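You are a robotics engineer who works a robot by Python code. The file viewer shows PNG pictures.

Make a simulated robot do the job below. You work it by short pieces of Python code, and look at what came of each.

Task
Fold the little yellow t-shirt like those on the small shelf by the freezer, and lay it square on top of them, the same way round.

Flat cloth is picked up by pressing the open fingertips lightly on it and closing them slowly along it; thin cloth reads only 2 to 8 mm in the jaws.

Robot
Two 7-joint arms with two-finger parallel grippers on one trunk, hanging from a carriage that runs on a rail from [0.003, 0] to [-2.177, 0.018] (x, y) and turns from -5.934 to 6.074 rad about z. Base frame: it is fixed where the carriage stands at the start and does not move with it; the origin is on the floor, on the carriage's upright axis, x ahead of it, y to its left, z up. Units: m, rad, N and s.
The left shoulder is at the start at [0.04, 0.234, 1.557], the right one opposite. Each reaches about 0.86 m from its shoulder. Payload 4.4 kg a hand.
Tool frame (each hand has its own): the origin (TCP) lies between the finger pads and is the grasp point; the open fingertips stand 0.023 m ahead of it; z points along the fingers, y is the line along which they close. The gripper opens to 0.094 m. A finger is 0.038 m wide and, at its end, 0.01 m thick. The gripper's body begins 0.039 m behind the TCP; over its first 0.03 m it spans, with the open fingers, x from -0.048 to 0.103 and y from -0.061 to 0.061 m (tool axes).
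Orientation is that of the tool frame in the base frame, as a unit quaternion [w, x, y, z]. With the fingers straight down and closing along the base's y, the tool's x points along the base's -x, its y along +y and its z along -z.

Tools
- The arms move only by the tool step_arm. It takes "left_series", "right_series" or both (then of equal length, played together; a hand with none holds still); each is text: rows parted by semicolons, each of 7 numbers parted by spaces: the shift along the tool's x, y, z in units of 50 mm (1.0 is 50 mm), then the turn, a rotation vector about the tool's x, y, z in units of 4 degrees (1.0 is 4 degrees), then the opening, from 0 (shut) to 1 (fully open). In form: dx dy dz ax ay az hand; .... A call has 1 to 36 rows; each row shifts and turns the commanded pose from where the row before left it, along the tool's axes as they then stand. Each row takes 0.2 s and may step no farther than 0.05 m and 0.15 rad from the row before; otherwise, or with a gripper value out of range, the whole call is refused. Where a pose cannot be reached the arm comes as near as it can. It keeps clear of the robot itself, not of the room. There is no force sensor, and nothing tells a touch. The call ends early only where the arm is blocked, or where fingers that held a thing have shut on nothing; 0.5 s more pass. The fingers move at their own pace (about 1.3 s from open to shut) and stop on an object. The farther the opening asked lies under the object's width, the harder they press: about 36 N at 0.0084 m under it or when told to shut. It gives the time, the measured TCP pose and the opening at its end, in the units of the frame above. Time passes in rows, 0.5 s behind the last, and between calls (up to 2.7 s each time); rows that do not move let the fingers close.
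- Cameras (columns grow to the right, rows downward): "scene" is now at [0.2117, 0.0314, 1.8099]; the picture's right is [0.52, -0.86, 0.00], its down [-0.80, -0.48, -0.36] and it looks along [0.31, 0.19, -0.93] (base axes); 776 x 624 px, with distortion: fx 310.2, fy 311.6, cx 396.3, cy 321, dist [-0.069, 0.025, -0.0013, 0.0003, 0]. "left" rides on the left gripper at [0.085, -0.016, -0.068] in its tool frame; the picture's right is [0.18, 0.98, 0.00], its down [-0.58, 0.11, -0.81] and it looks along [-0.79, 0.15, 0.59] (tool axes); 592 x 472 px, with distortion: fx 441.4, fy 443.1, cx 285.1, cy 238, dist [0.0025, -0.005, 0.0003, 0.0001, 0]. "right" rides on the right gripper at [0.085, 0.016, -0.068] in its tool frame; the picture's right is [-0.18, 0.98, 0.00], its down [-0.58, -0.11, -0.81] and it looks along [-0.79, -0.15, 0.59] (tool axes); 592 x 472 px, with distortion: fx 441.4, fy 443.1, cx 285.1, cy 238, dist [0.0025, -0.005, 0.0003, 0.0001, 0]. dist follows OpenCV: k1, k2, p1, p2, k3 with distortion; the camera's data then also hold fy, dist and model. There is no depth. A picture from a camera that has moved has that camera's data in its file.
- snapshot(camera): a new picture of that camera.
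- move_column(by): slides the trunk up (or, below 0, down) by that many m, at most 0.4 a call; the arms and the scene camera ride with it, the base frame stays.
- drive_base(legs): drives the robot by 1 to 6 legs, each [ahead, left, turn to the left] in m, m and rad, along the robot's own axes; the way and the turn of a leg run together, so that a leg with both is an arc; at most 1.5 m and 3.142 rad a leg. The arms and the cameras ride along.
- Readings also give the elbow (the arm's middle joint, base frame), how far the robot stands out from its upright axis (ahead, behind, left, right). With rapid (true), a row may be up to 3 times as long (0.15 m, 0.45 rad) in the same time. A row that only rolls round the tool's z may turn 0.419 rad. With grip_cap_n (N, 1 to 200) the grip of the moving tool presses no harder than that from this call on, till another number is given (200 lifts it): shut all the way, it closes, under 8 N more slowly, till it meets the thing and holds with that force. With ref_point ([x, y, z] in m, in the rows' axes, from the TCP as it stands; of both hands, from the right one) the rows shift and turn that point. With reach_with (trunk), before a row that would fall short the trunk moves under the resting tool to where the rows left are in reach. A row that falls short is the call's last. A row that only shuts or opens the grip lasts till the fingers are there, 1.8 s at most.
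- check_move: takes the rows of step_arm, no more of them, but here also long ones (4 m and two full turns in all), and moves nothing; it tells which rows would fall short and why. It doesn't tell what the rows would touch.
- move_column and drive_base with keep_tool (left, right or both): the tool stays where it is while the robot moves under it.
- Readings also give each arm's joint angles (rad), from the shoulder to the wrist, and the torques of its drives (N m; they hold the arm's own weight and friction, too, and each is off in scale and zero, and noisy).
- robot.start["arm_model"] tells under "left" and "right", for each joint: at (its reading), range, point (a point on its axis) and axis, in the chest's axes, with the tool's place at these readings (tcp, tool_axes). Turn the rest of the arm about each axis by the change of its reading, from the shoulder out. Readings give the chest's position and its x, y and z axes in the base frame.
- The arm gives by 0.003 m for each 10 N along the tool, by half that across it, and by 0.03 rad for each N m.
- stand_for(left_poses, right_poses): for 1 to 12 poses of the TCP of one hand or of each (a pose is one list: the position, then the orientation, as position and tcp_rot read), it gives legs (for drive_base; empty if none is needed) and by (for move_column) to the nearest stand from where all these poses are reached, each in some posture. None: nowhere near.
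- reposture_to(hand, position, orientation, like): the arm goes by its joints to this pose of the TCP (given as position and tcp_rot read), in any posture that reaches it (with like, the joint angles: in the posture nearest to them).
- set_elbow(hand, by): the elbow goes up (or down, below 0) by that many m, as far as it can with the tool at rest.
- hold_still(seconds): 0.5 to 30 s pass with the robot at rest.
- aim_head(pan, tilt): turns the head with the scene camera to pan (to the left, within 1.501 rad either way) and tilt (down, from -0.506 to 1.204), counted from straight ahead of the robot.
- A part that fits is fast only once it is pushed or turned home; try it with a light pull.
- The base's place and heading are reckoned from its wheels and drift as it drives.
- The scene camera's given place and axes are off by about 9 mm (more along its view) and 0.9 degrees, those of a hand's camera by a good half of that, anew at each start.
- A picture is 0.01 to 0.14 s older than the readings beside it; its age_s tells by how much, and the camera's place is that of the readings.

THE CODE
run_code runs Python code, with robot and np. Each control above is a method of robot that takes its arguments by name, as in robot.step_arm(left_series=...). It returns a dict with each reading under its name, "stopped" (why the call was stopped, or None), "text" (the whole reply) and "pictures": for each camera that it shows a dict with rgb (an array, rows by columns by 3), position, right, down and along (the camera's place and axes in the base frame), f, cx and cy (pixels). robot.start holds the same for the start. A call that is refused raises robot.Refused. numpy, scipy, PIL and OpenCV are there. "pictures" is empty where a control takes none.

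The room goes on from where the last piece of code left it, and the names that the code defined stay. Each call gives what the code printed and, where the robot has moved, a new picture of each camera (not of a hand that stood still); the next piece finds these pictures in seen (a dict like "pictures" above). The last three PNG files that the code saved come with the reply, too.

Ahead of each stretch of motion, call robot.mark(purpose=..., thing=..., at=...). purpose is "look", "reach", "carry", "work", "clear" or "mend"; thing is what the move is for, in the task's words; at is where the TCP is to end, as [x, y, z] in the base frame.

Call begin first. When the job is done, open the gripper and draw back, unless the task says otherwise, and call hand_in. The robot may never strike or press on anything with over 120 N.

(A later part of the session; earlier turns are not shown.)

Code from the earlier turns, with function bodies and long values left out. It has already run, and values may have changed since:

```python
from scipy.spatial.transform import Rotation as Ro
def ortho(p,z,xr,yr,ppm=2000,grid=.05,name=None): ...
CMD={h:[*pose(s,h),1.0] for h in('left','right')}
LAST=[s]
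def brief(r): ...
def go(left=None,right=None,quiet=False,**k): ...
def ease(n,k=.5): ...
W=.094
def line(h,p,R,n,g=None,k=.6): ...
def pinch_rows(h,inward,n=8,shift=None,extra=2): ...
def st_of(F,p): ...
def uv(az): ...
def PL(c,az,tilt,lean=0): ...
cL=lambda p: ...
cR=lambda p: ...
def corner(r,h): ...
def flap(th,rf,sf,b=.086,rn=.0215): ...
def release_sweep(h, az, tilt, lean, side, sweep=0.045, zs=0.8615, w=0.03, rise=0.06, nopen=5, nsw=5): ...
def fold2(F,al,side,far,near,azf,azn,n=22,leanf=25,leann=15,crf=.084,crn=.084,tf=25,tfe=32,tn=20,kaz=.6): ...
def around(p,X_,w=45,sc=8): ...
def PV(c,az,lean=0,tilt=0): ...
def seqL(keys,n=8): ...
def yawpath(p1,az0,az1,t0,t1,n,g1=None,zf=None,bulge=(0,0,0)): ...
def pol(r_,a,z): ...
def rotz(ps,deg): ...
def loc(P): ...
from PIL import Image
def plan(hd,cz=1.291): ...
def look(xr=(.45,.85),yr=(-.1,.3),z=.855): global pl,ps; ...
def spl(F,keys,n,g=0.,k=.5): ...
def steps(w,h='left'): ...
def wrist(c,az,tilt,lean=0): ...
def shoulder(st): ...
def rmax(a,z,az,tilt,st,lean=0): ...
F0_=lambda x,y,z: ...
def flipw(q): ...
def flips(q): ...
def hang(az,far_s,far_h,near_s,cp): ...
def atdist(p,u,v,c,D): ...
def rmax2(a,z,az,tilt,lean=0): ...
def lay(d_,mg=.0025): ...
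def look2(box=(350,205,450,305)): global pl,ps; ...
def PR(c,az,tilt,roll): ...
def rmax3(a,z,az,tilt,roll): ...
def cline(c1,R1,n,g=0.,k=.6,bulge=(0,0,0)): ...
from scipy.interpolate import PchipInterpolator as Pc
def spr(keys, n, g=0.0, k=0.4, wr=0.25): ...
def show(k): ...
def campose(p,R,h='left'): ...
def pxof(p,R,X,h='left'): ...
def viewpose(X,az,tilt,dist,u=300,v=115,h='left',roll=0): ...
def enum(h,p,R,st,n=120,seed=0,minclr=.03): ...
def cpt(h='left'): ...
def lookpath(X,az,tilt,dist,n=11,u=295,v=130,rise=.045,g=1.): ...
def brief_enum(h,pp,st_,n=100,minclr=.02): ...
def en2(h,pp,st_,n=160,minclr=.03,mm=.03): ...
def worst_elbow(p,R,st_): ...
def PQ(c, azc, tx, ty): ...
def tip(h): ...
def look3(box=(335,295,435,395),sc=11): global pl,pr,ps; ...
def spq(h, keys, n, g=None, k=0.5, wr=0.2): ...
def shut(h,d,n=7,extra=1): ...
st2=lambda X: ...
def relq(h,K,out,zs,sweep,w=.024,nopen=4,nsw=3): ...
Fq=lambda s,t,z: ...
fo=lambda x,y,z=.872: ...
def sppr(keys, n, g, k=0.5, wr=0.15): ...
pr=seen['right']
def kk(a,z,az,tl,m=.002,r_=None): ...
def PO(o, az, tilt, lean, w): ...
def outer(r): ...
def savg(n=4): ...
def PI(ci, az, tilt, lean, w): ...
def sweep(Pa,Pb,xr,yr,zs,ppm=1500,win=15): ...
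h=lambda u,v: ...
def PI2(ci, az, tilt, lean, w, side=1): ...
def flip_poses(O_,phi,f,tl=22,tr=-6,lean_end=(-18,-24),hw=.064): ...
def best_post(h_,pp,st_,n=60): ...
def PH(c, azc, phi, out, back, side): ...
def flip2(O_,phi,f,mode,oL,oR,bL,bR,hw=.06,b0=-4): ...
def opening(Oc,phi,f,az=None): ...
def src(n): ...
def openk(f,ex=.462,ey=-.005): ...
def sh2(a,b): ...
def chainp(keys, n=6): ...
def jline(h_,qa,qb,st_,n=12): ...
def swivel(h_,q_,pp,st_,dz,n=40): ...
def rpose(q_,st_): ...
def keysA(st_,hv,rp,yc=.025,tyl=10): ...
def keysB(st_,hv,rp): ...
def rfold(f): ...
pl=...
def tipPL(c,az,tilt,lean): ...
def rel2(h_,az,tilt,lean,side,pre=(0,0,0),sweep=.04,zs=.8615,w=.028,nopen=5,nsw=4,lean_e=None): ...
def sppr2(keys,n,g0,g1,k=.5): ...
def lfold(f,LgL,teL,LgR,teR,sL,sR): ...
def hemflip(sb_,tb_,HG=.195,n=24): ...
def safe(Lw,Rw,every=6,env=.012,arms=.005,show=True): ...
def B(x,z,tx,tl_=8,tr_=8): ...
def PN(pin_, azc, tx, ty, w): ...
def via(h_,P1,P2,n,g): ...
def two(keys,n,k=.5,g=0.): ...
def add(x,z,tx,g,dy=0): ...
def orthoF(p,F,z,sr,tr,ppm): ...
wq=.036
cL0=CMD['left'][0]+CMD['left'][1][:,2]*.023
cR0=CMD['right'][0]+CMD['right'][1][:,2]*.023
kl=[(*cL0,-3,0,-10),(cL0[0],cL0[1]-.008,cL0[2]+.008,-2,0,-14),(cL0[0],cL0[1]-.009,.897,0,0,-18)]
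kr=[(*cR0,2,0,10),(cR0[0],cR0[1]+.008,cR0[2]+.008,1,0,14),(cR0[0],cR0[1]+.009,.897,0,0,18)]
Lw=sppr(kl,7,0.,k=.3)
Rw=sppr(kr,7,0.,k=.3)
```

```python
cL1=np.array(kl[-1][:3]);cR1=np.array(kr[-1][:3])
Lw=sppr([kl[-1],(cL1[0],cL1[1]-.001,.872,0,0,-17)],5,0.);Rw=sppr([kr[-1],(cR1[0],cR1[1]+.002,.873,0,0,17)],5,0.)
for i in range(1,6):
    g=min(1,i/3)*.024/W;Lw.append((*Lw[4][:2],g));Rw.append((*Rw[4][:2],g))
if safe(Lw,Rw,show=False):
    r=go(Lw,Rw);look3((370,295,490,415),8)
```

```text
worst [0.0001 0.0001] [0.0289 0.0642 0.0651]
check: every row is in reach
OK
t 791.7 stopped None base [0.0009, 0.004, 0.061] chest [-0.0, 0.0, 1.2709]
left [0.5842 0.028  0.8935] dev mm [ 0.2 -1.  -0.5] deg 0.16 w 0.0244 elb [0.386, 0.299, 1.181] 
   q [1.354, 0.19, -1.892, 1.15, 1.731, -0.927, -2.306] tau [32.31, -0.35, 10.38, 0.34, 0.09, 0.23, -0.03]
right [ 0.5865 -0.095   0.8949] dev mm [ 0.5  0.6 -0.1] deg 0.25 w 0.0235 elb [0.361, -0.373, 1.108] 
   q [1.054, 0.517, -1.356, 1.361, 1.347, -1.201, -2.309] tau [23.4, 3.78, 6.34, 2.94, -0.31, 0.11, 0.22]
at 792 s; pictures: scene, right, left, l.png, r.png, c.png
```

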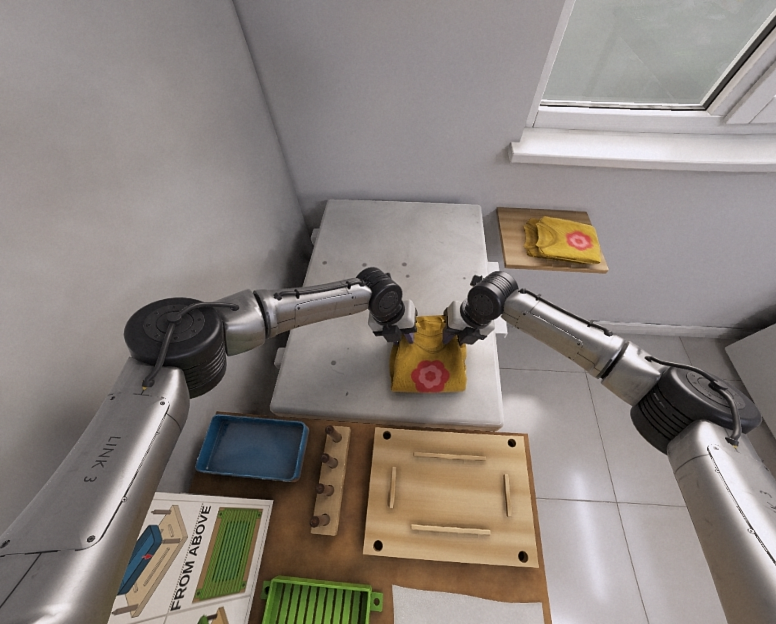

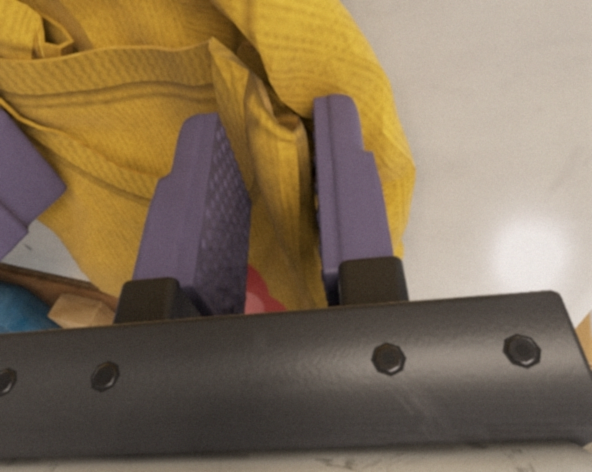

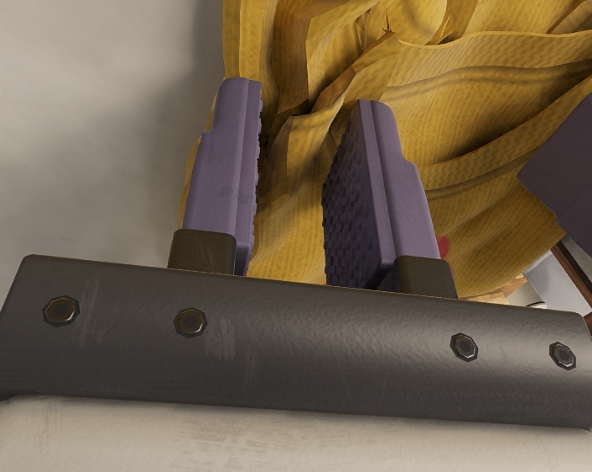

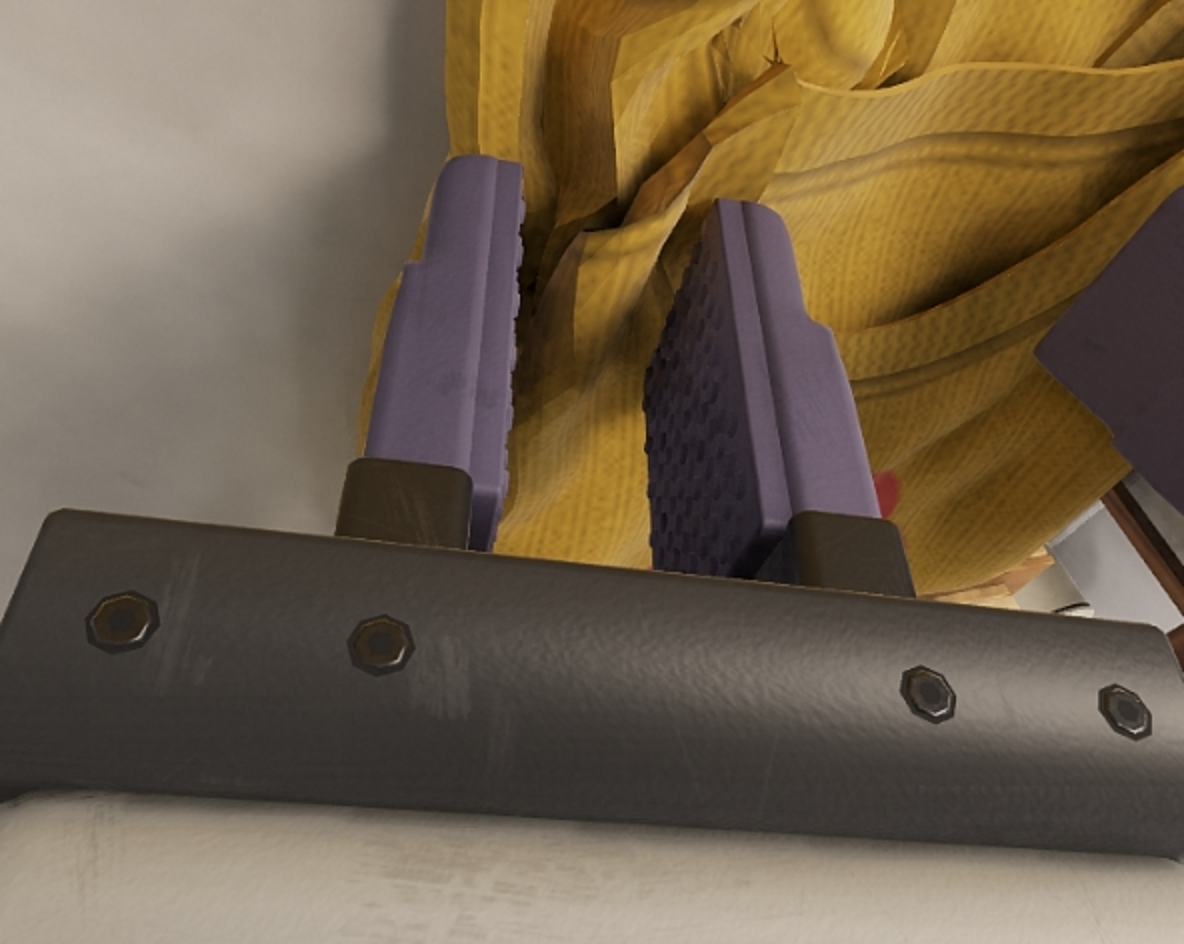

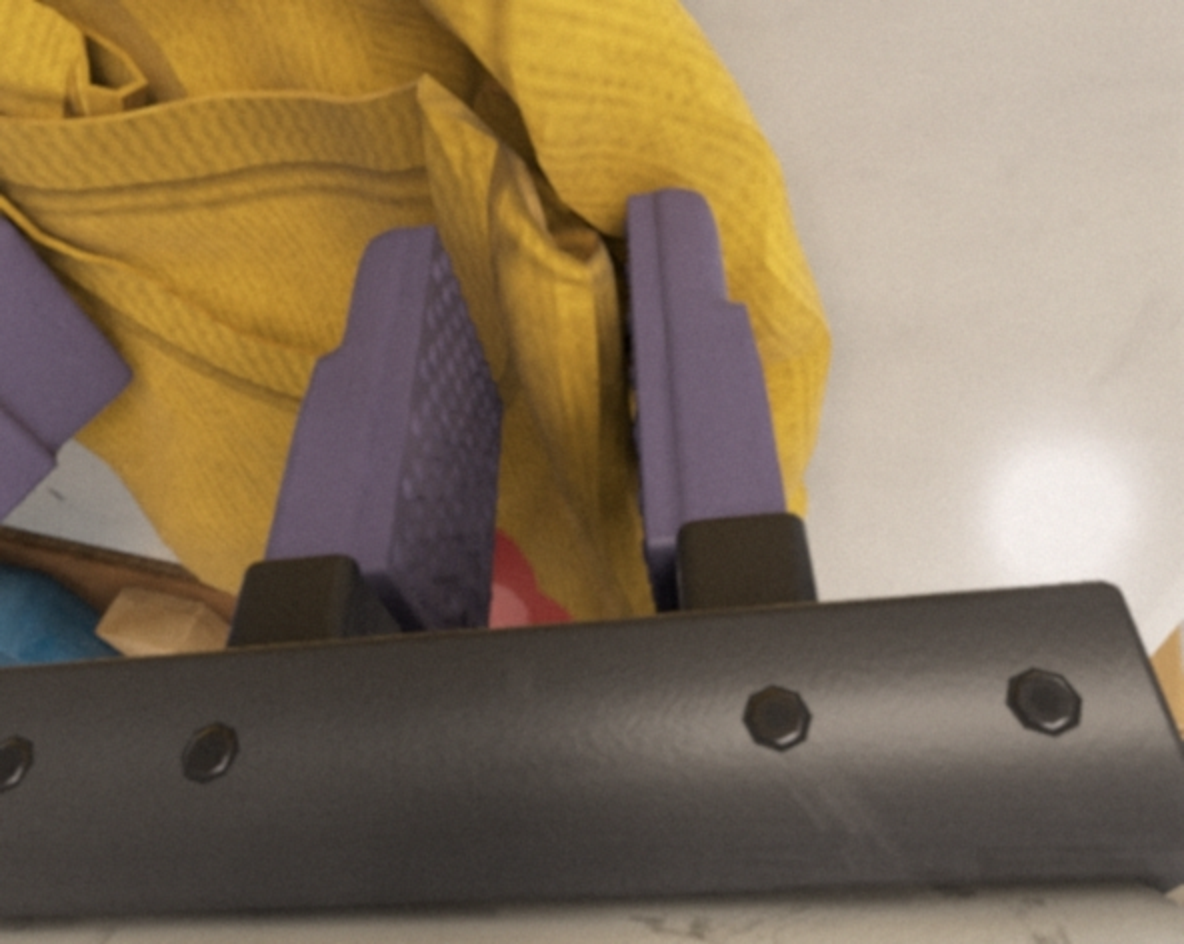

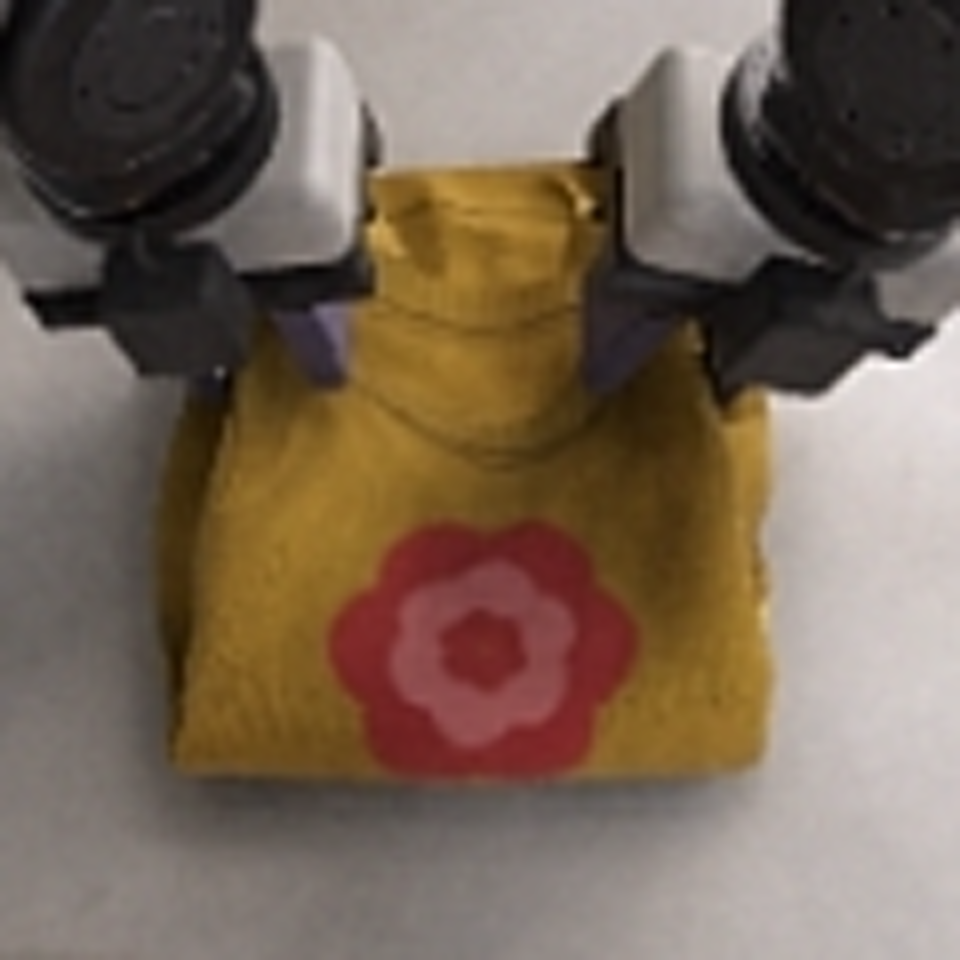

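```python
Lw=pinch_rows('left',[0,1,0],n=5,shift=.001);Rw=pinch_rows('right',[0,-1,.3],n=5,shift=.003)
r=go(Lw,Rw)
cL1=CMD['left'][0]+CMD['left'][1][:,2]*.023;cR1=CMD['right'][0]+CMD['right'][1][:,2]*.023
if min(r['left_gripper_width'],r['right_gripper_width'])>.0015:
    Lw=sppr([(*cL1,0,0,-17),(cL1[0],cL1[1]-.002,.902,0,0,-18)],6,0.);Rw=sppr([(*cR1,0,0,17),(cR1[0],cR1[1]+.003,.902,0,0,18)],6,0.)
    if safe(Lw,Rw,show=False): r=go(Lw,Rw)
look3((370,295,490,415),8)
```

```text
t 799.9 stopped None base [0.0009, 0.004, 0.061] chest [-0.0, 0.0, 1.2709]
left [0.5838 0.029  0.8937] dev mm [-0.2 -1.  -0.3] deg 0.16 w 0.0045 elb [0.386, 0.3, 1.181] 
   q [1.354, 0.195, -1.89, 1.155, 1.73, -0.925, -2.304] tau [31.85, -0.36, 10.18, -0.2, -0.01, 0.15, -0.02]
right [ 0.5866 -0.0977  0.8957] dev mm [ 0.6  0.8 -0.2] deg 0.27 w 0.0045 elb [0.361, -0.375, 1.109] 
   q [1.054, 0.522, -1.354, 1.365, 1.349, -1.203, -2.311] tau [22.68, 4.11, 6.38, 2.12, -0.37, 0.02, 0.2]
worst [0. 0.] [0.0308 0.0651 0.0692]
check: every row is in reach
OK
t 801.3 stopped None base [0.0009, 0.004, 0.061] chest [0.0, -0.0001, 1.2705]
left [0.5834 0.0275 0.9231] dev mm [-0.6 -0.9 -0.8] deg 0.05 w 0.0045 elb [0.389, 0.309, 1.201] 
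   q [1.41, 0.218, -1.894, 1.22, 1.759, -0.932, -2.276] tau [33.08, -0.16, 10.83, -0.31, 0.04, 0.19, -0.02]
right [ 0.5865 -0.0957  0.9238] dev mm [ 0.5  0.2 -0.1] deg 0.26 w 0.0045 elb [0.364, -0.382, 1.123] 
   q [1.098, 0.545, -1.36, 1.417, 1.382, -1.22, -2.278] tau [23.08, 4.67, 6.34, 2.45, -0.21, 0.0, 0.16]
at 801 s; pictures: scene, right, left, l.png, r.png, c.png
```

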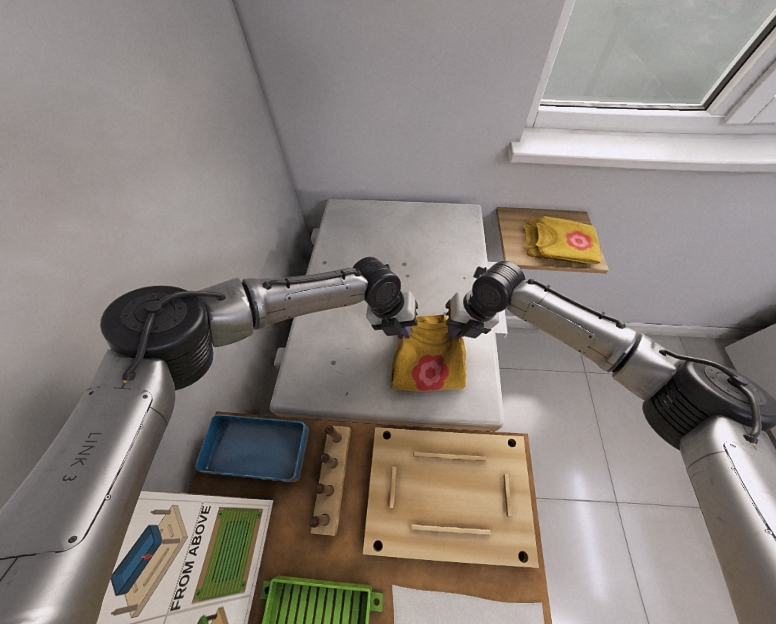

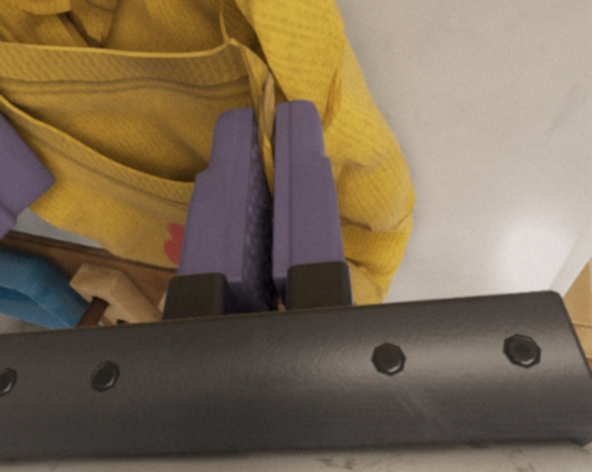

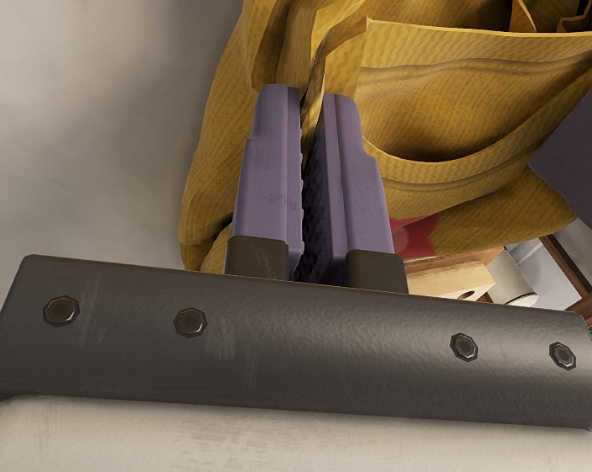

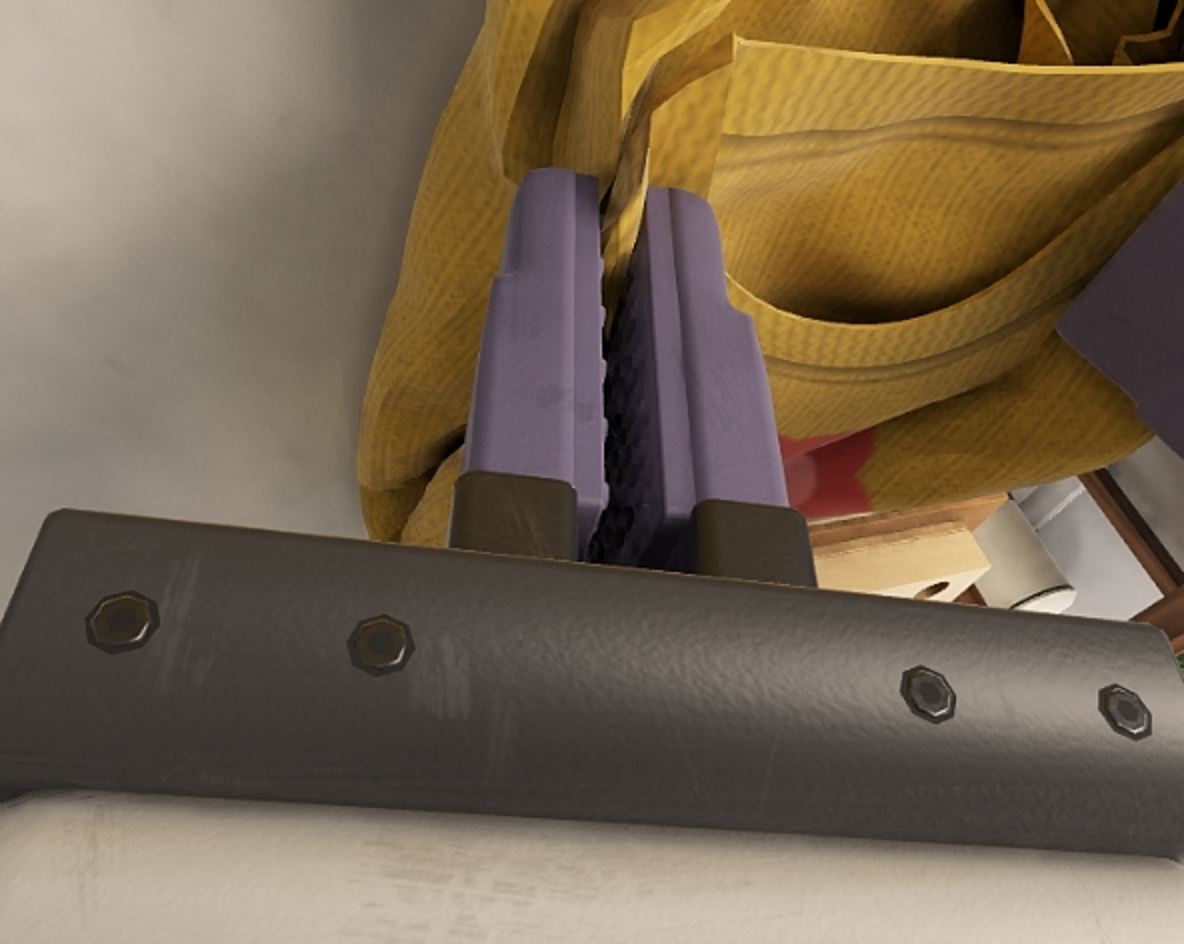

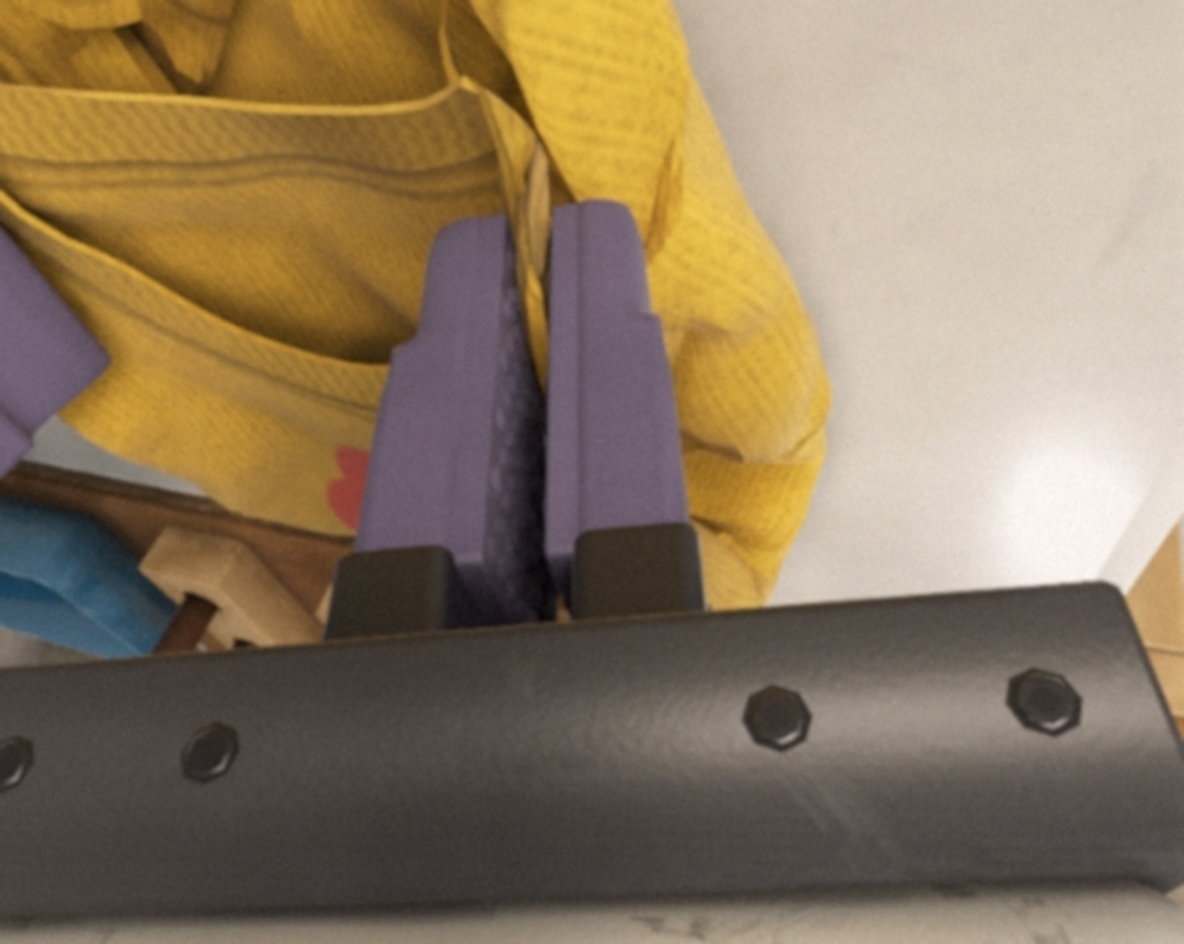

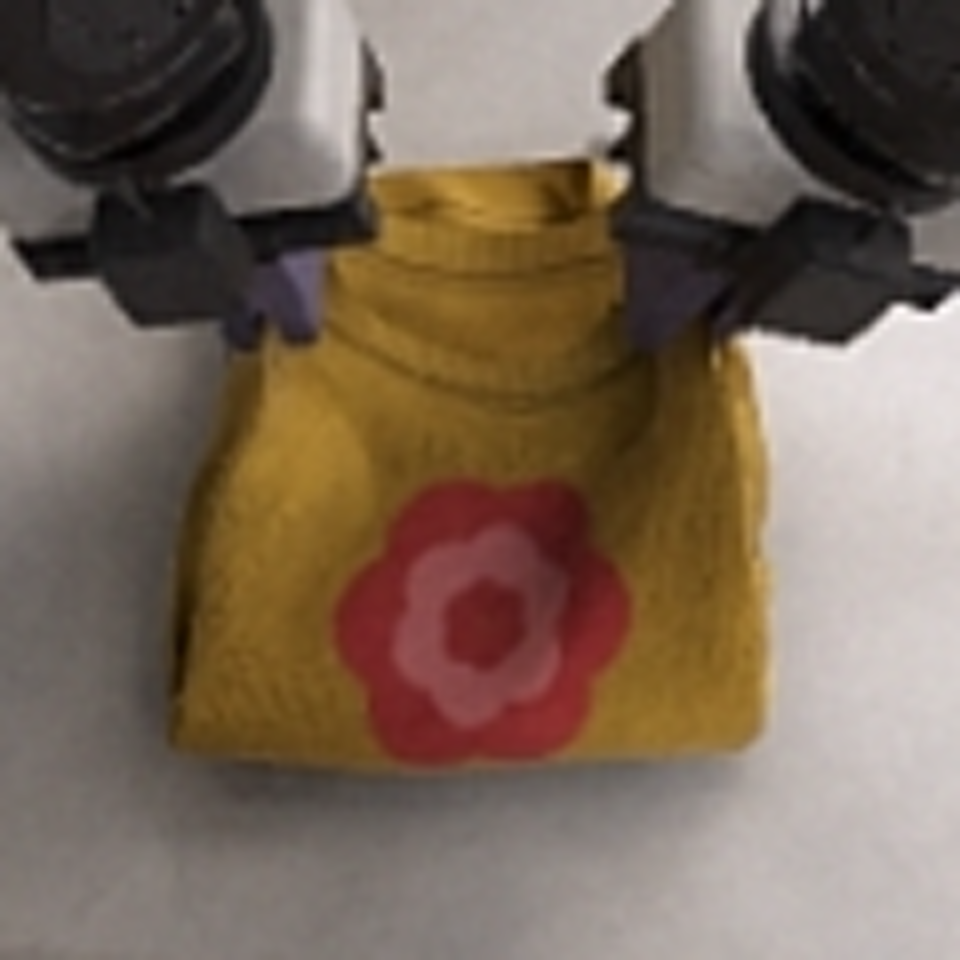

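```python
Sa=savg(4);La=cL(pl);Ra=cR(pr)
cL2=CMD['left'][0]+CMD['left'][1][:,2]*.023;cR2=CMD['right'][0]+CMD['right'][1][:,2]*.023
Lw=sppr([(*cL2,0,0,-18),(cL2[0]+.025,cL2[1],.904,0,0,-18)],6,0.);Rw=sppr([(*cR2,0,0,18),(cR2[0]+.025,cR2[1],.904,0,0,18)],6,0.)
if safe(Lw,Rw,show=False): r=go(Lw,Rw)
look3((370,295,490,415),8)
Sb=savg(4)
def sides(La,Ra): return np.hstack([ortho(La,0.86,(0.48,0.68),(-0.0,0.08),3500,0.02),ortho(Ra,0.86,(0.48,0.68),(-0.15,-0.07),3500,0.02)])
Image.fromarray(np.hstack([sides(La,Ra),sides(cL(pl),cR(pr))])).save('l.png')
Image.fromarray(np.hstack([ortho(s_,0.87,(0.43,0.69),(-0.14,0.08),3000,0.02) for s_ in(Sa,Sb)])).save('c.png')
```

```text
worst [0.0002 0.0001] [0.0309 0.0677 0.0934]
check: every row is in reach
OK
t 802.8 stopped None base [0.0009, 0.004, 0.061] chest [0.0001, -0.0, 1.2705]
left [0.6089 0.0272 0.9251] dev mm [-0.1 -1.2 -0.8] deg 0.05 w 0.0045 elb [0.39, 0.292, 1.194] 
   q [1.388, 0.173, -1.852, 1.079, 1.796, -0.981, -2.375] tau [33.38, -0.48, 10.51, -0.13, 0.09, 0.21, -0.03]
right [ 0.6113 -0.0951  0.925 ] dev mm [ 0.3  0.8 -0.9] deg 0.26 w 0.0045 elb [0.373, -0.365, 1.125] 
   q [1.115, 0.496, -1.346, 1.299, 1.408, -1.232, -2.353] tau [24.37, 3.93, 5.8, 2.56, -0.3, 0.05, 0.25]
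at 804 s; pictures: scene, right, left, r.png, l.png, c.png
```

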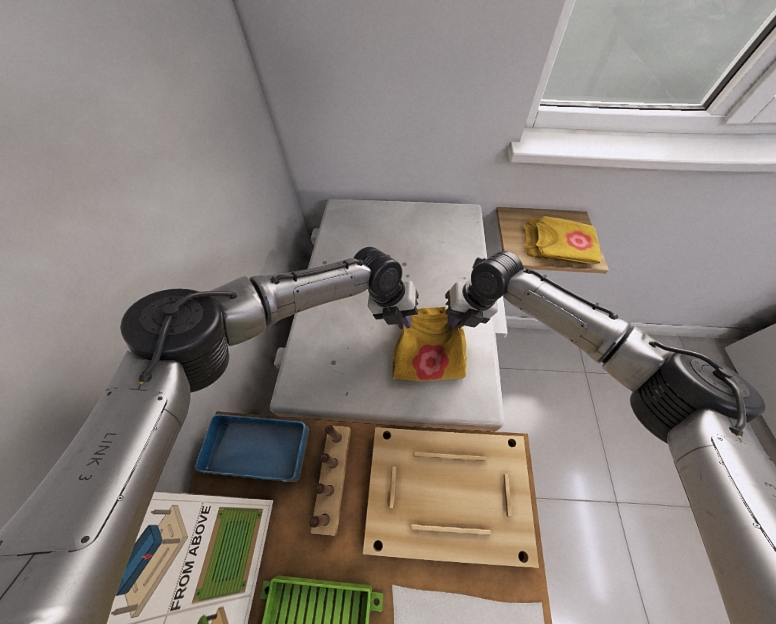

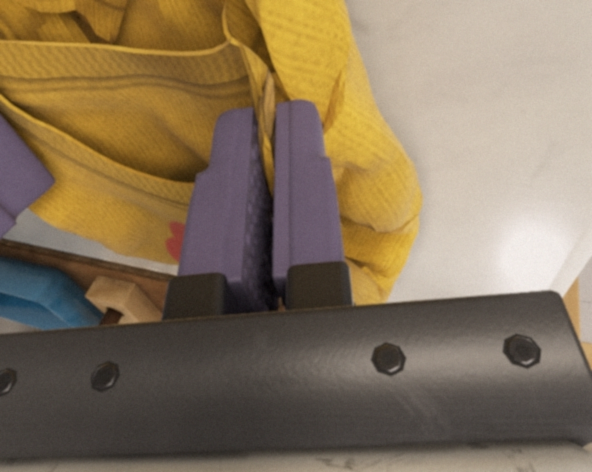

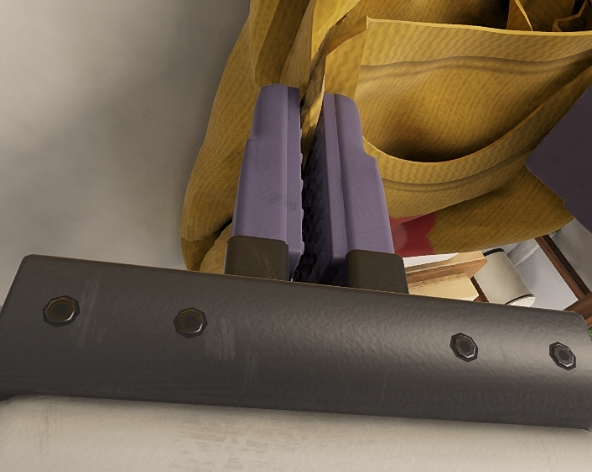

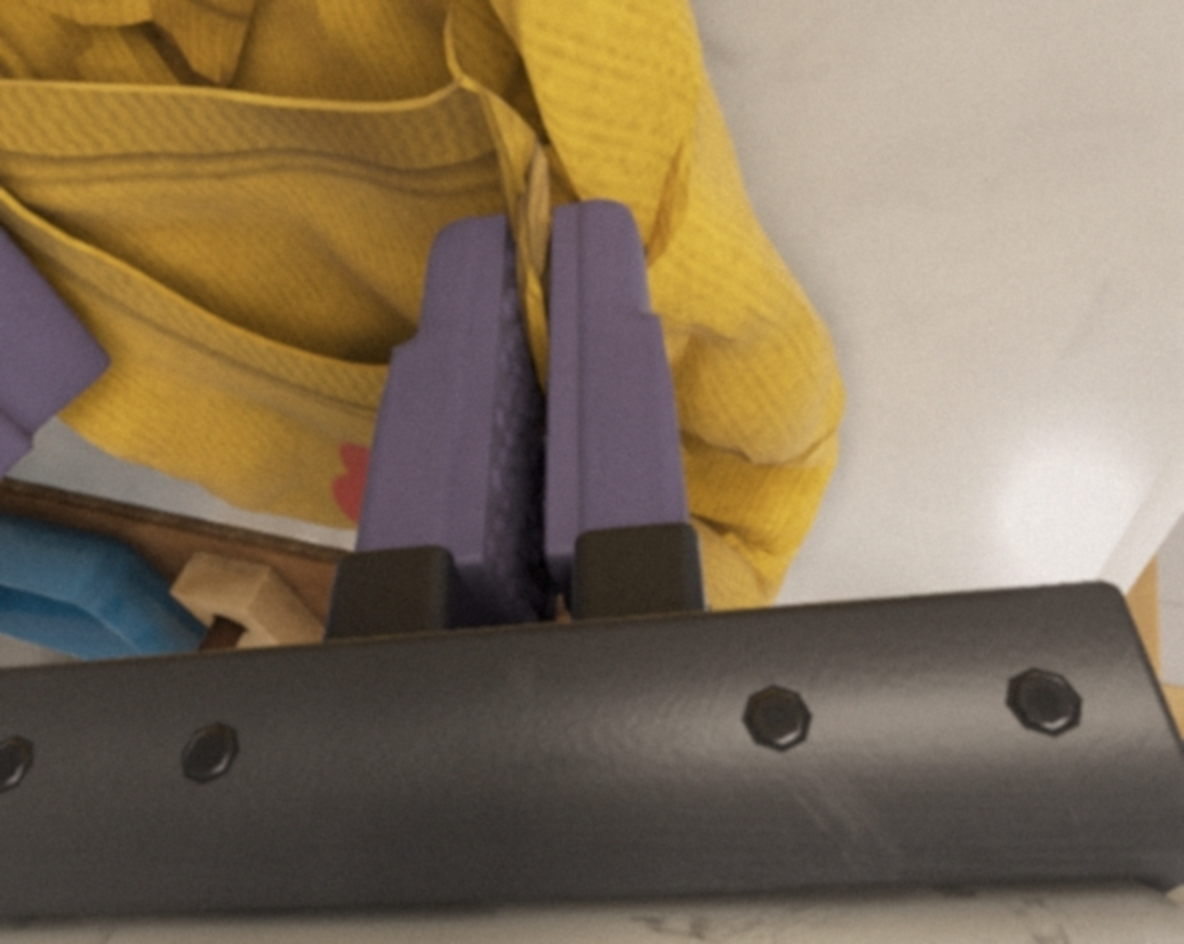

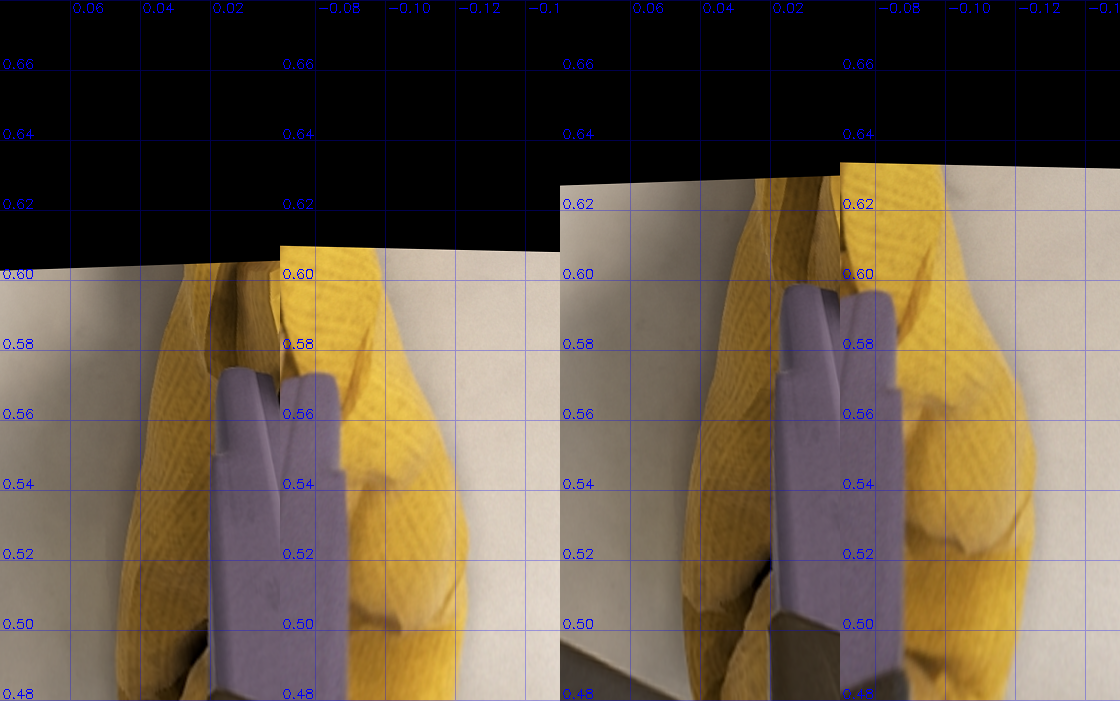

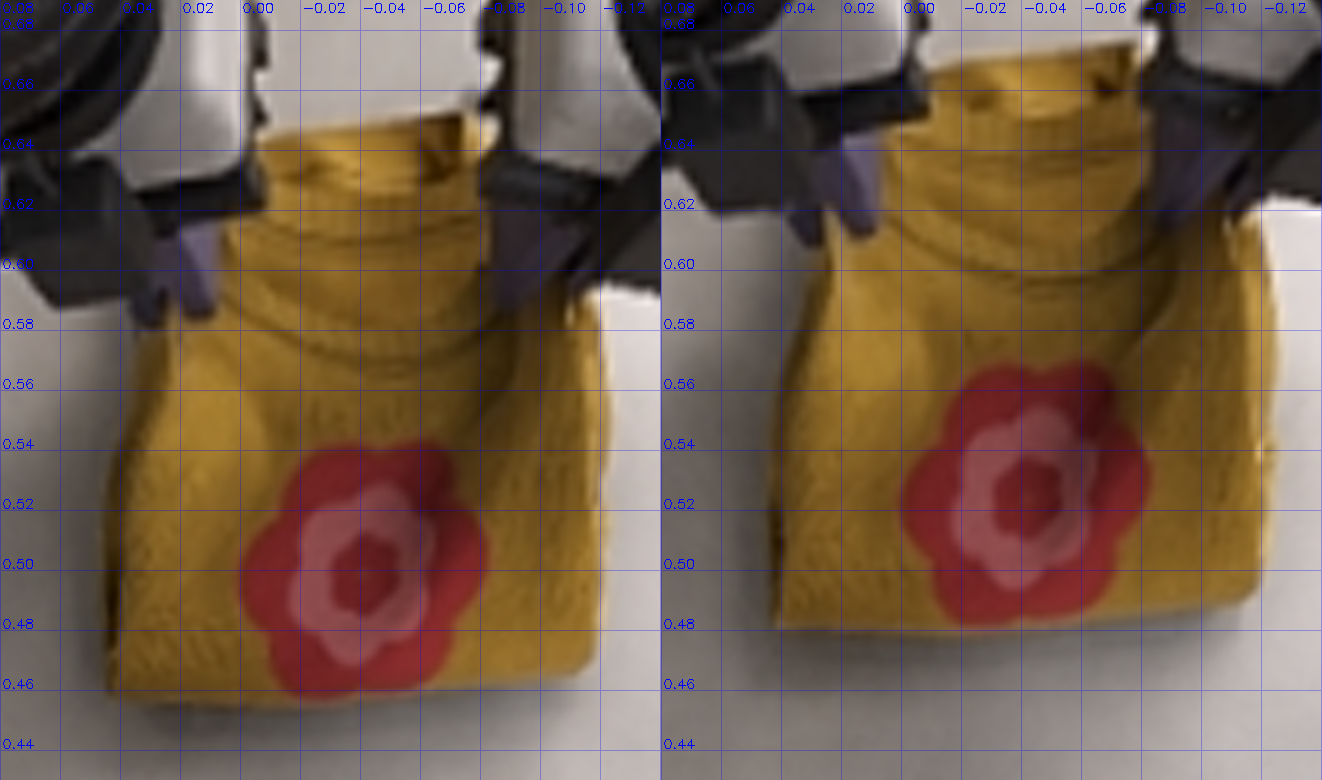

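```python
yL,yR=cL2[1],cR2[1]
def foldpt(xc,Lt,th):
    b=np.radians(180-th);rho=.015+.010*min(1,th/90);t=np.radians(th)
    return xc-rho*np.sin(b)+(Lt-rho*b)*np.cos(t),.853+rho*(1-np.cos(b))+(Lt-rho*b)*np.sin(t)
print([np.round(foldpt(.562,.161,th),3) for th in(10,30,45,70,90)])
def both(keys,n,k=.5,g=0.):
    return sppr([(x,yL,z,0,tl_,-ln) for x,z,tl_,ln in keys],n,g,k=k),sppr([(x+.002,yR,z,0,tl_,ln) for x,z,tl_,ln in keys],n,g,k=k)
def PLc(c,az,tilt,lean): return tipPL(c,az,tilt,lean)
def both(keys,n,k=.5,g=0.):
    K=np.array(keys,float);d=np.r_[0,np.cumsum([max(np.hypot(*(K[i+1,:2]-K[i,:2])),.002*abs(K[i+1,2]-K[i,2]),1e-4) for i in range(len(K)-1)])];F=Pc(d/d[-1],K);L=[];R=[]
    for f in ease(n,k):
        x,z,tl_,ln=F(f);Ry=Ro.from_euler('y',-tl_,degrees=True).as_matrix()
        for o,y,sg,dx in((L,yL,-1,0),(R,yR,1,.002)):
            Rm=Ry@PL([0,0,0],0,0,sg*ln)[1];o.append((np.array([x+dx,y,z])-Rm[:,2]*.023,Rm,g))
    return L,R
k1=[(.609,.904,0,18),(.645,.903,6,18),(.672,.906,12,17),(*foldpt(.562,.161,30),24,16),(*foldpt(.562,.162,48),34,15)]
k2=[k1[-1],(*foldpt(.565,.166,70),46,15),(*foldpt(.575,.176,86),53,15),(*foldpt(.594,.193,90),55,15)]
k3=[k2[-1],(*foldpt(.588,.187,70),47,15),(*foldpt(.586,.185,45),35,15),(*foldpt(.585,.184,22),24,16),(*foldpt(.585,.184,3),17,18)]
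print(np.round(k1+k2+k3,3))
L1,R1=both(k1,16);L2,R2_=both(k2,12);L3,R3=both(k3,20)
safe(L1+L2+L3,R1+R2_+R3,every=5)
```

```text
[array([0.671, 0.905]), array([0.651, 0.944]), array([0.628, 0.968]), array([0.581, 0.994]), array([0.537, 1.   ])]
[[ 0.609  0.904  0.    18.   ]
 [ 0.645  0.903  6.    18.   ]
 [ 0.672  0.906 12.    17.   ]
 [ 0.651  0.944 24.    16.   ]
 [ 0.624  0.973 34.    15.   ]
 [ 0.624  0.973 34.    15.   ]
 [ 0.585  0.998 46.    15.   ]
 [ 0.56   1.015 53.    15.   ]
 [ 0.569  1.032 55.    15.   ]
 [ 0.569  1.032 55.    15.   ]
 [ 0.616  1.018 47.    15.   ]
 [ 0.669  0.985 35.    15.   ]
 [ 0.704  0.938 24.    16.   ]
 [ 0.721  0.891 17.    18.   ]]
0       err 0.000 0.000 arms 0.031 L wall 0.086 R lid 0.095 elb [0.39 0.29 1.19] [ 0.37 -0.36  1.13] [ 1.4  0.2 -1.8  1.1  1.8 -1.  -2.4] [ 1.1  0.5 -1.3  1.3  1.4 -1.2 -2.4]
5       err 0.000 0.000 arms 0.030 L lid 0.095 R lid 0.095 elb [0.39 0.27 1.19] [ 0.38 -0.34  1.13] [ 1.4  0.1 -1.8  0.9  1.7 -0.9 -2.5] [ 1.1  0.4 -1.3  1.2  1.3 -1.1 -2.4]
10      err 0.000 0.000 arms 0.025 L wall 0.069 R lid 0.131 elb [0.39 0.31 1.24] [ 0.37 -0.39  1.14] [ 1.5  0.2 -2.   1.3  1.4 -0.7 -2. ] [ 1.2  0.6 -1.4  1.5  1.  -1.  -2.2]
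15      err 0.000 0.000 arms 0.021 L wall 0.045 R lid 0.154 elb [0.39 0.33 1.27] [ 0.36 -0.42  1.14] [ 1.6  0.3 -2.   1.5  0.9 -0.7 -1.6] [ 1.1  0.6 -1.4  1.7  0.8 -1.  -2. ]
20      err 0.000 0.000 arms 0.021 L wall 0.022 R lid 0.168 elb [0.38 0.35 1.26] [ 0.34 -0.44  1.14] [ 1.6  0.3 -2.   1.8  0.6 -0.9 -1.4] [ 1.1  0.7 -1.4  1.9  0.5 -1.1 -1.8]
25      err 0.000 0.000 arms 0.021 L wall 0.008 R table 0.163 elb [0.38 0.37 1.26] [ 0.32 -0.45  1.13] [ 1.6  0.4 -2.   1.9  0.3 -1.1 -1.2] [ 1.   0.8 -1.4  2.1  0.3 -1.2 -1.7]
30      err 0.000 0.000 arms 0.021 L wall 0.014 R table 0.182 elb [0.38 0.36 1.27] [ 0.34 -0.44  1.14] [ 1.6  0.4 -2.   1.8  0.4 -1.  -1.3] [ 1.1  0.7 -1.4  2.   0.4 -1.1 -1.8]
35      err 0.000 0.000 arms 0.021 L wall 0.045 R lid 0.179 elb [0.39 0.33 1.28] [ 0.36 -0.41  1.15] [ 1.6  0.3 -2.   1.5  0.8 -0.7 -1.5] [ 1.2  0.6 -1.4  1.7  0.7 -1.  -2. ]
40      err 0.000 0.000 arms 0.023 L wall 0.096 R lid 0.140 elb [0.4  0.28 1.24] [ 0.38 -0.37  1.15] [ 1.5  0.1 -2.   1.1  1.5 -0.6 -2.1] [ 1.2  0.5 -1.4  1.3  1.1 -1.  -2.3]
45      err 0.000 0.000 arms 0.029 L lid 0.093 R lid 0.093 elb [0.39 0.22 1.18] [ 0.39 -0.32  1.14] [ 1.4 -0.  -1.9  0.6  1.8 -0.8 -2.6] [ 1.2  0.4 -1.4  1.   1.3 -1.  -2.5]
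47      err 0.000 0.000 arms 0.031 L lid 0.079 R lid 0.079 elb [0.38 0.2  1.17] [ 0.39 -0.31  1.13] [ 1.3 -0.1 -1.8  0.5  1.8 -0.8 -2.8] [ 1.2  0.3 -1.4  0.9  1.3 -1.  -2.6]
worst [0.0002 0.0002] [0.0215 0.0081 0.0789]
NOT OK
at 804 s; pictures: none, as the robot has not moved
```

```python
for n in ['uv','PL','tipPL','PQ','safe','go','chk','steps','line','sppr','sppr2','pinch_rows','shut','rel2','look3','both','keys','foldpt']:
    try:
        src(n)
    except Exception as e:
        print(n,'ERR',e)
brief(LAST[0])
```

```text
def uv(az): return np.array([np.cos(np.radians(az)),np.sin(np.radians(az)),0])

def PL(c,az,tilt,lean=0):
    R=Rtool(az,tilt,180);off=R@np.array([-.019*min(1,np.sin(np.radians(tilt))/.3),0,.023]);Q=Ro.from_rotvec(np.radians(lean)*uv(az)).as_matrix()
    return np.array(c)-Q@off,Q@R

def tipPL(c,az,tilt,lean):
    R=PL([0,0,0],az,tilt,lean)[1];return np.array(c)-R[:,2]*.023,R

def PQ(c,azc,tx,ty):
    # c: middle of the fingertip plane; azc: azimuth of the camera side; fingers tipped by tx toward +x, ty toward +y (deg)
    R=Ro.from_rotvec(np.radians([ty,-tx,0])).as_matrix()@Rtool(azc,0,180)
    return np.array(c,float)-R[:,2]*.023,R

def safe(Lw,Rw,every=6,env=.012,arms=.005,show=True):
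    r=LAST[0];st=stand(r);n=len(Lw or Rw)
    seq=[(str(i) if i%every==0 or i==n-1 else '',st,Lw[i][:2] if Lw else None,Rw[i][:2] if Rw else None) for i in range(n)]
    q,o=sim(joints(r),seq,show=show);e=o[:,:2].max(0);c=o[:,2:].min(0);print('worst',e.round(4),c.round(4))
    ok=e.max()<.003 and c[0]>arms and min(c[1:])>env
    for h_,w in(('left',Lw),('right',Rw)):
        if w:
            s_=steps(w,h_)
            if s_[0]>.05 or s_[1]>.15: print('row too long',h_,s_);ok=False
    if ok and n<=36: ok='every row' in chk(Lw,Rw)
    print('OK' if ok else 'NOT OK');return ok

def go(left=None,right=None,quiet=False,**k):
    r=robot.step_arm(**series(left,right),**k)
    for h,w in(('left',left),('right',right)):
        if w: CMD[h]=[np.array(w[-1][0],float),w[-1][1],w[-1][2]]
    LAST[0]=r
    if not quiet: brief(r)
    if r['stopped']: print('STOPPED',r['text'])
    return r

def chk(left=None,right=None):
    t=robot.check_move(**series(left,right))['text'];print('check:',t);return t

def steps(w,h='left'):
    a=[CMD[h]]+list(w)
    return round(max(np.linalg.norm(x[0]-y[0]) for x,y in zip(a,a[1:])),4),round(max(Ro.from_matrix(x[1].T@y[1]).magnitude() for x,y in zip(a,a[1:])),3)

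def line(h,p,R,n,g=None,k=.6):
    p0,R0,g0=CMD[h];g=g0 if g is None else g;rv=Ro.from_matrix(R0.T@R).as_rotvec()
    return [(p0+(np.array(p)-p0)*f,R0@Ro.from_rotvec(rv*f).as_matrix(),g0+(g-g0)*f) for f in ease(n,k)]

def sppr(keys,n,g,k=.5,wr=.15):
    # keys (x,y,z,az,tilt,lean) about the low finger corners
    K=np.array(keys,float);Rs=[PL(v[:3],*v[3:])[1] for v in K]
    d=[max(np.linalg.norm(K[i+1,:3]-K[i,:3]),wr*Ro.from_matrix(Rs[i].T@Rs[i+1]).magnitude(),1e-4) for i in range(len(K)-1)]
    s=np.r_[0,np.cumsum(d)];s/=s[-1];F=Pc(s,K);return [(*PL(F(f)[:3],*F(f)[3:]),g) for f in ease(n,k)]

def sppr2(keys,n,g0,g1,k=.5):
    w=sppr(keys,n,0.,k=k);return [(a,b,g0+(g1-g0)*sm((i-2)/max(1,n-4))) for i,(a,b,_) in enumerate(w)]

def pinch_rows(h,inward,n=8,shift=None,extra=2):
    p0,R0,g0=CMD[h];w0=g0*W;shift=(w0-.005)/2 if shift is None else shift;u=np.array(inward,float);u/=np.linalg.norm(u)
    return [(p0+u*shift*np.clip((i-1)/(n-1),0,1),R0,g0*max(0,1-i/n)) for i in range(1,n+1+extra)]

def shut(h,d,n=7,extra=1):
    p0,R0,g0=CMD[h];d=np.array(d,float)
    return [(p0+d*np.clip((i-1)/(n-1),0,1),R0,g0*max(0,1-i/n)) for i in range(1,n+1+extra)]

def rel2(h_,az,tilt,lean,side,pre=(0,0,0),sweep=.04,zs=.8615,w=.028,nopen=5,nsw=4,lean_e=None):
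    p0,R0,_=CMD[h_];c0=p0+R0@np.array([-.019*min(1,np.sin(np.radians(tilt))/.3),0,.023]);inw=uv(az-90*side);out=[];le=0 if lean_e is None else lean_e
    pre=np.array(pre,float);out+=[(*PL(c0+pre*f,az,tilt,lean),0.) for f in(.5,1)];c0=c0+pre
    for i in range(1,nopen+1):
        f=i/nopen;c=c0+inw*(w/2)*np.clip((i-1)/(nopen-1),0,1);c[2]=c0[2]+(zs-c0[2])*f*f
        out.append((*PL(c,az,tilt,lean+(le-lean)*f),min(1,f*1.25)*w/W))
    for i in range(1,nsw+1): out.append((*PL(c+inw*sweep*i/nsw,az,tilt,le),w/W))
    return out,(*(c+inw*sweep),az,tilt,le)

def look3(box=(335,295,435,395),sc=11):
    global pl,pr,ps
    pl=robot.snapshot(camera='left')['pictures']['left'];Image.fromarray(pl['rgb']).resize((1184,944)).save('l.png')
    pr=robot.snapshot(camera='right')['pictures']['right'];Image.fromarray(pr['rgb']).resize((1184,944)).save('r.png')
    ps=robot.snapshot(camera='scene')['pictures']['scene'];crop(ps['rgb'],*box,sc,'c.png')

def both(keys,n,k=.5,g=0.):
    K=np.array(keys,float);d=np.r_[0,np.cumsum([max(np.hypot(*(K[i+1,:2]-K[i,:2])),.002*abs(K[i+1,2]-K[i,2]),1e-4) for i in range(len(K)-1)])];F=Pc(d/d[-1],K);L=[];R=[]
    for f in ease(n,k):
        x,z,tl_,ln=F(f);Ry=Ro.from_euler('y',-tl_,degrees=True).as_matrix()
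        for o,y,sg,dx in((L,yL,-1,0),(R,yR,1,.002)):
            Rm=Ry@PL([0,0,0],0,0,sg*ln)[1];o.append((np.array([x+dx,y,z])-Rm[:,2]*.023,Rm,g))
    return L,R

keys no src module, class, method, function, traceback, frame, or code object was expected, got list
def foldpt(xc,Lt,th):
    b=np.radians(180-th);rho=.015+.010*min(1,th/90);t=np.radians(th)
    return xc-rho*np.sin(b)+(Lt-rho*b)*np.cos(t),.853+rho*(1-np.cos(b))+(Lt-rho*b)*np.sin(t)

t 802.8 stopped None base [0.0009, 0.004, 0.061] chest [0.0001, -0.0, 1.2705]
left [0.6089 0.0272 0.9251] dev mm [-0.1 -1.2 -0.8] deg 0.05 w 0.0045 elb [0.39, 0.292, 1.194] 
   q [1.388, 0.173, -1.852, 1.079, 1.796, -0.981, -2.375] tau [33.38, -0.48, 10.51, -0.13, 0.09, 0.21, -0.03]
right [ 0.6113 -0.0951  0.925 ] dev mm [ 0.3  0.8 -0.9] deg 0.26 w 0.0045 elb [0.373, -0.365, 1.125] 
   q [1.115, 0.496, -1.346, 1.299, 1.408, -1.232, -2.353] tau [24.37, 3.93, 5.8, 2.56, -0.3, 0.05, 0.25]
at 804 s; pictures: none, as the robot has not moved
```

```python
look3((370,295,490,415),8)
print(k1,k2,k3);print(yL,yR)
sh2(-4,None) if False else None
```

```text
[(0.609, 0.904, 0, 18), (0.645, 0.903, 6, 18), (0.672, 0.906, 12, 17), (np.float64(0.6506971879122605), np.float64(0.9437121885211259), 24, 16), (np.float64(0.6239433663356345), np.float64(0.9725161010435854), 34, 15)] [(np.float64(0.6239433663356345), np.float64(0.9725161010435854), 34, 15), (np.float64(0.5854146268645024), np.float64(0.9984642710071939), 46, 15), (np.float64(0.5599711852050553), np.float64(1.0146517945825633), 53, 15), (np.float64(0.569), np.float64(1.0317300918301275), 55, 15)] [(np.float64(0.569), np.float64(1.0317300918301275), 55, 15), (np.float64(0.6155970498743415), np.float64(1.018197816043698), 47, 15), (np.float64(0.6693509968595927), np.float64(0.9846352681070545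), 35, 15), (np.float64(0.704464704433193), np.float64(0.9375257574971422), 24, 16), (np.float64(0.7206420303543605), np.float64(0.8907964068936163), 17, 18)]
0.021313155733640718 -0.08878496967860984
at 804 s; pictures: l.png, r.png, c.png
```

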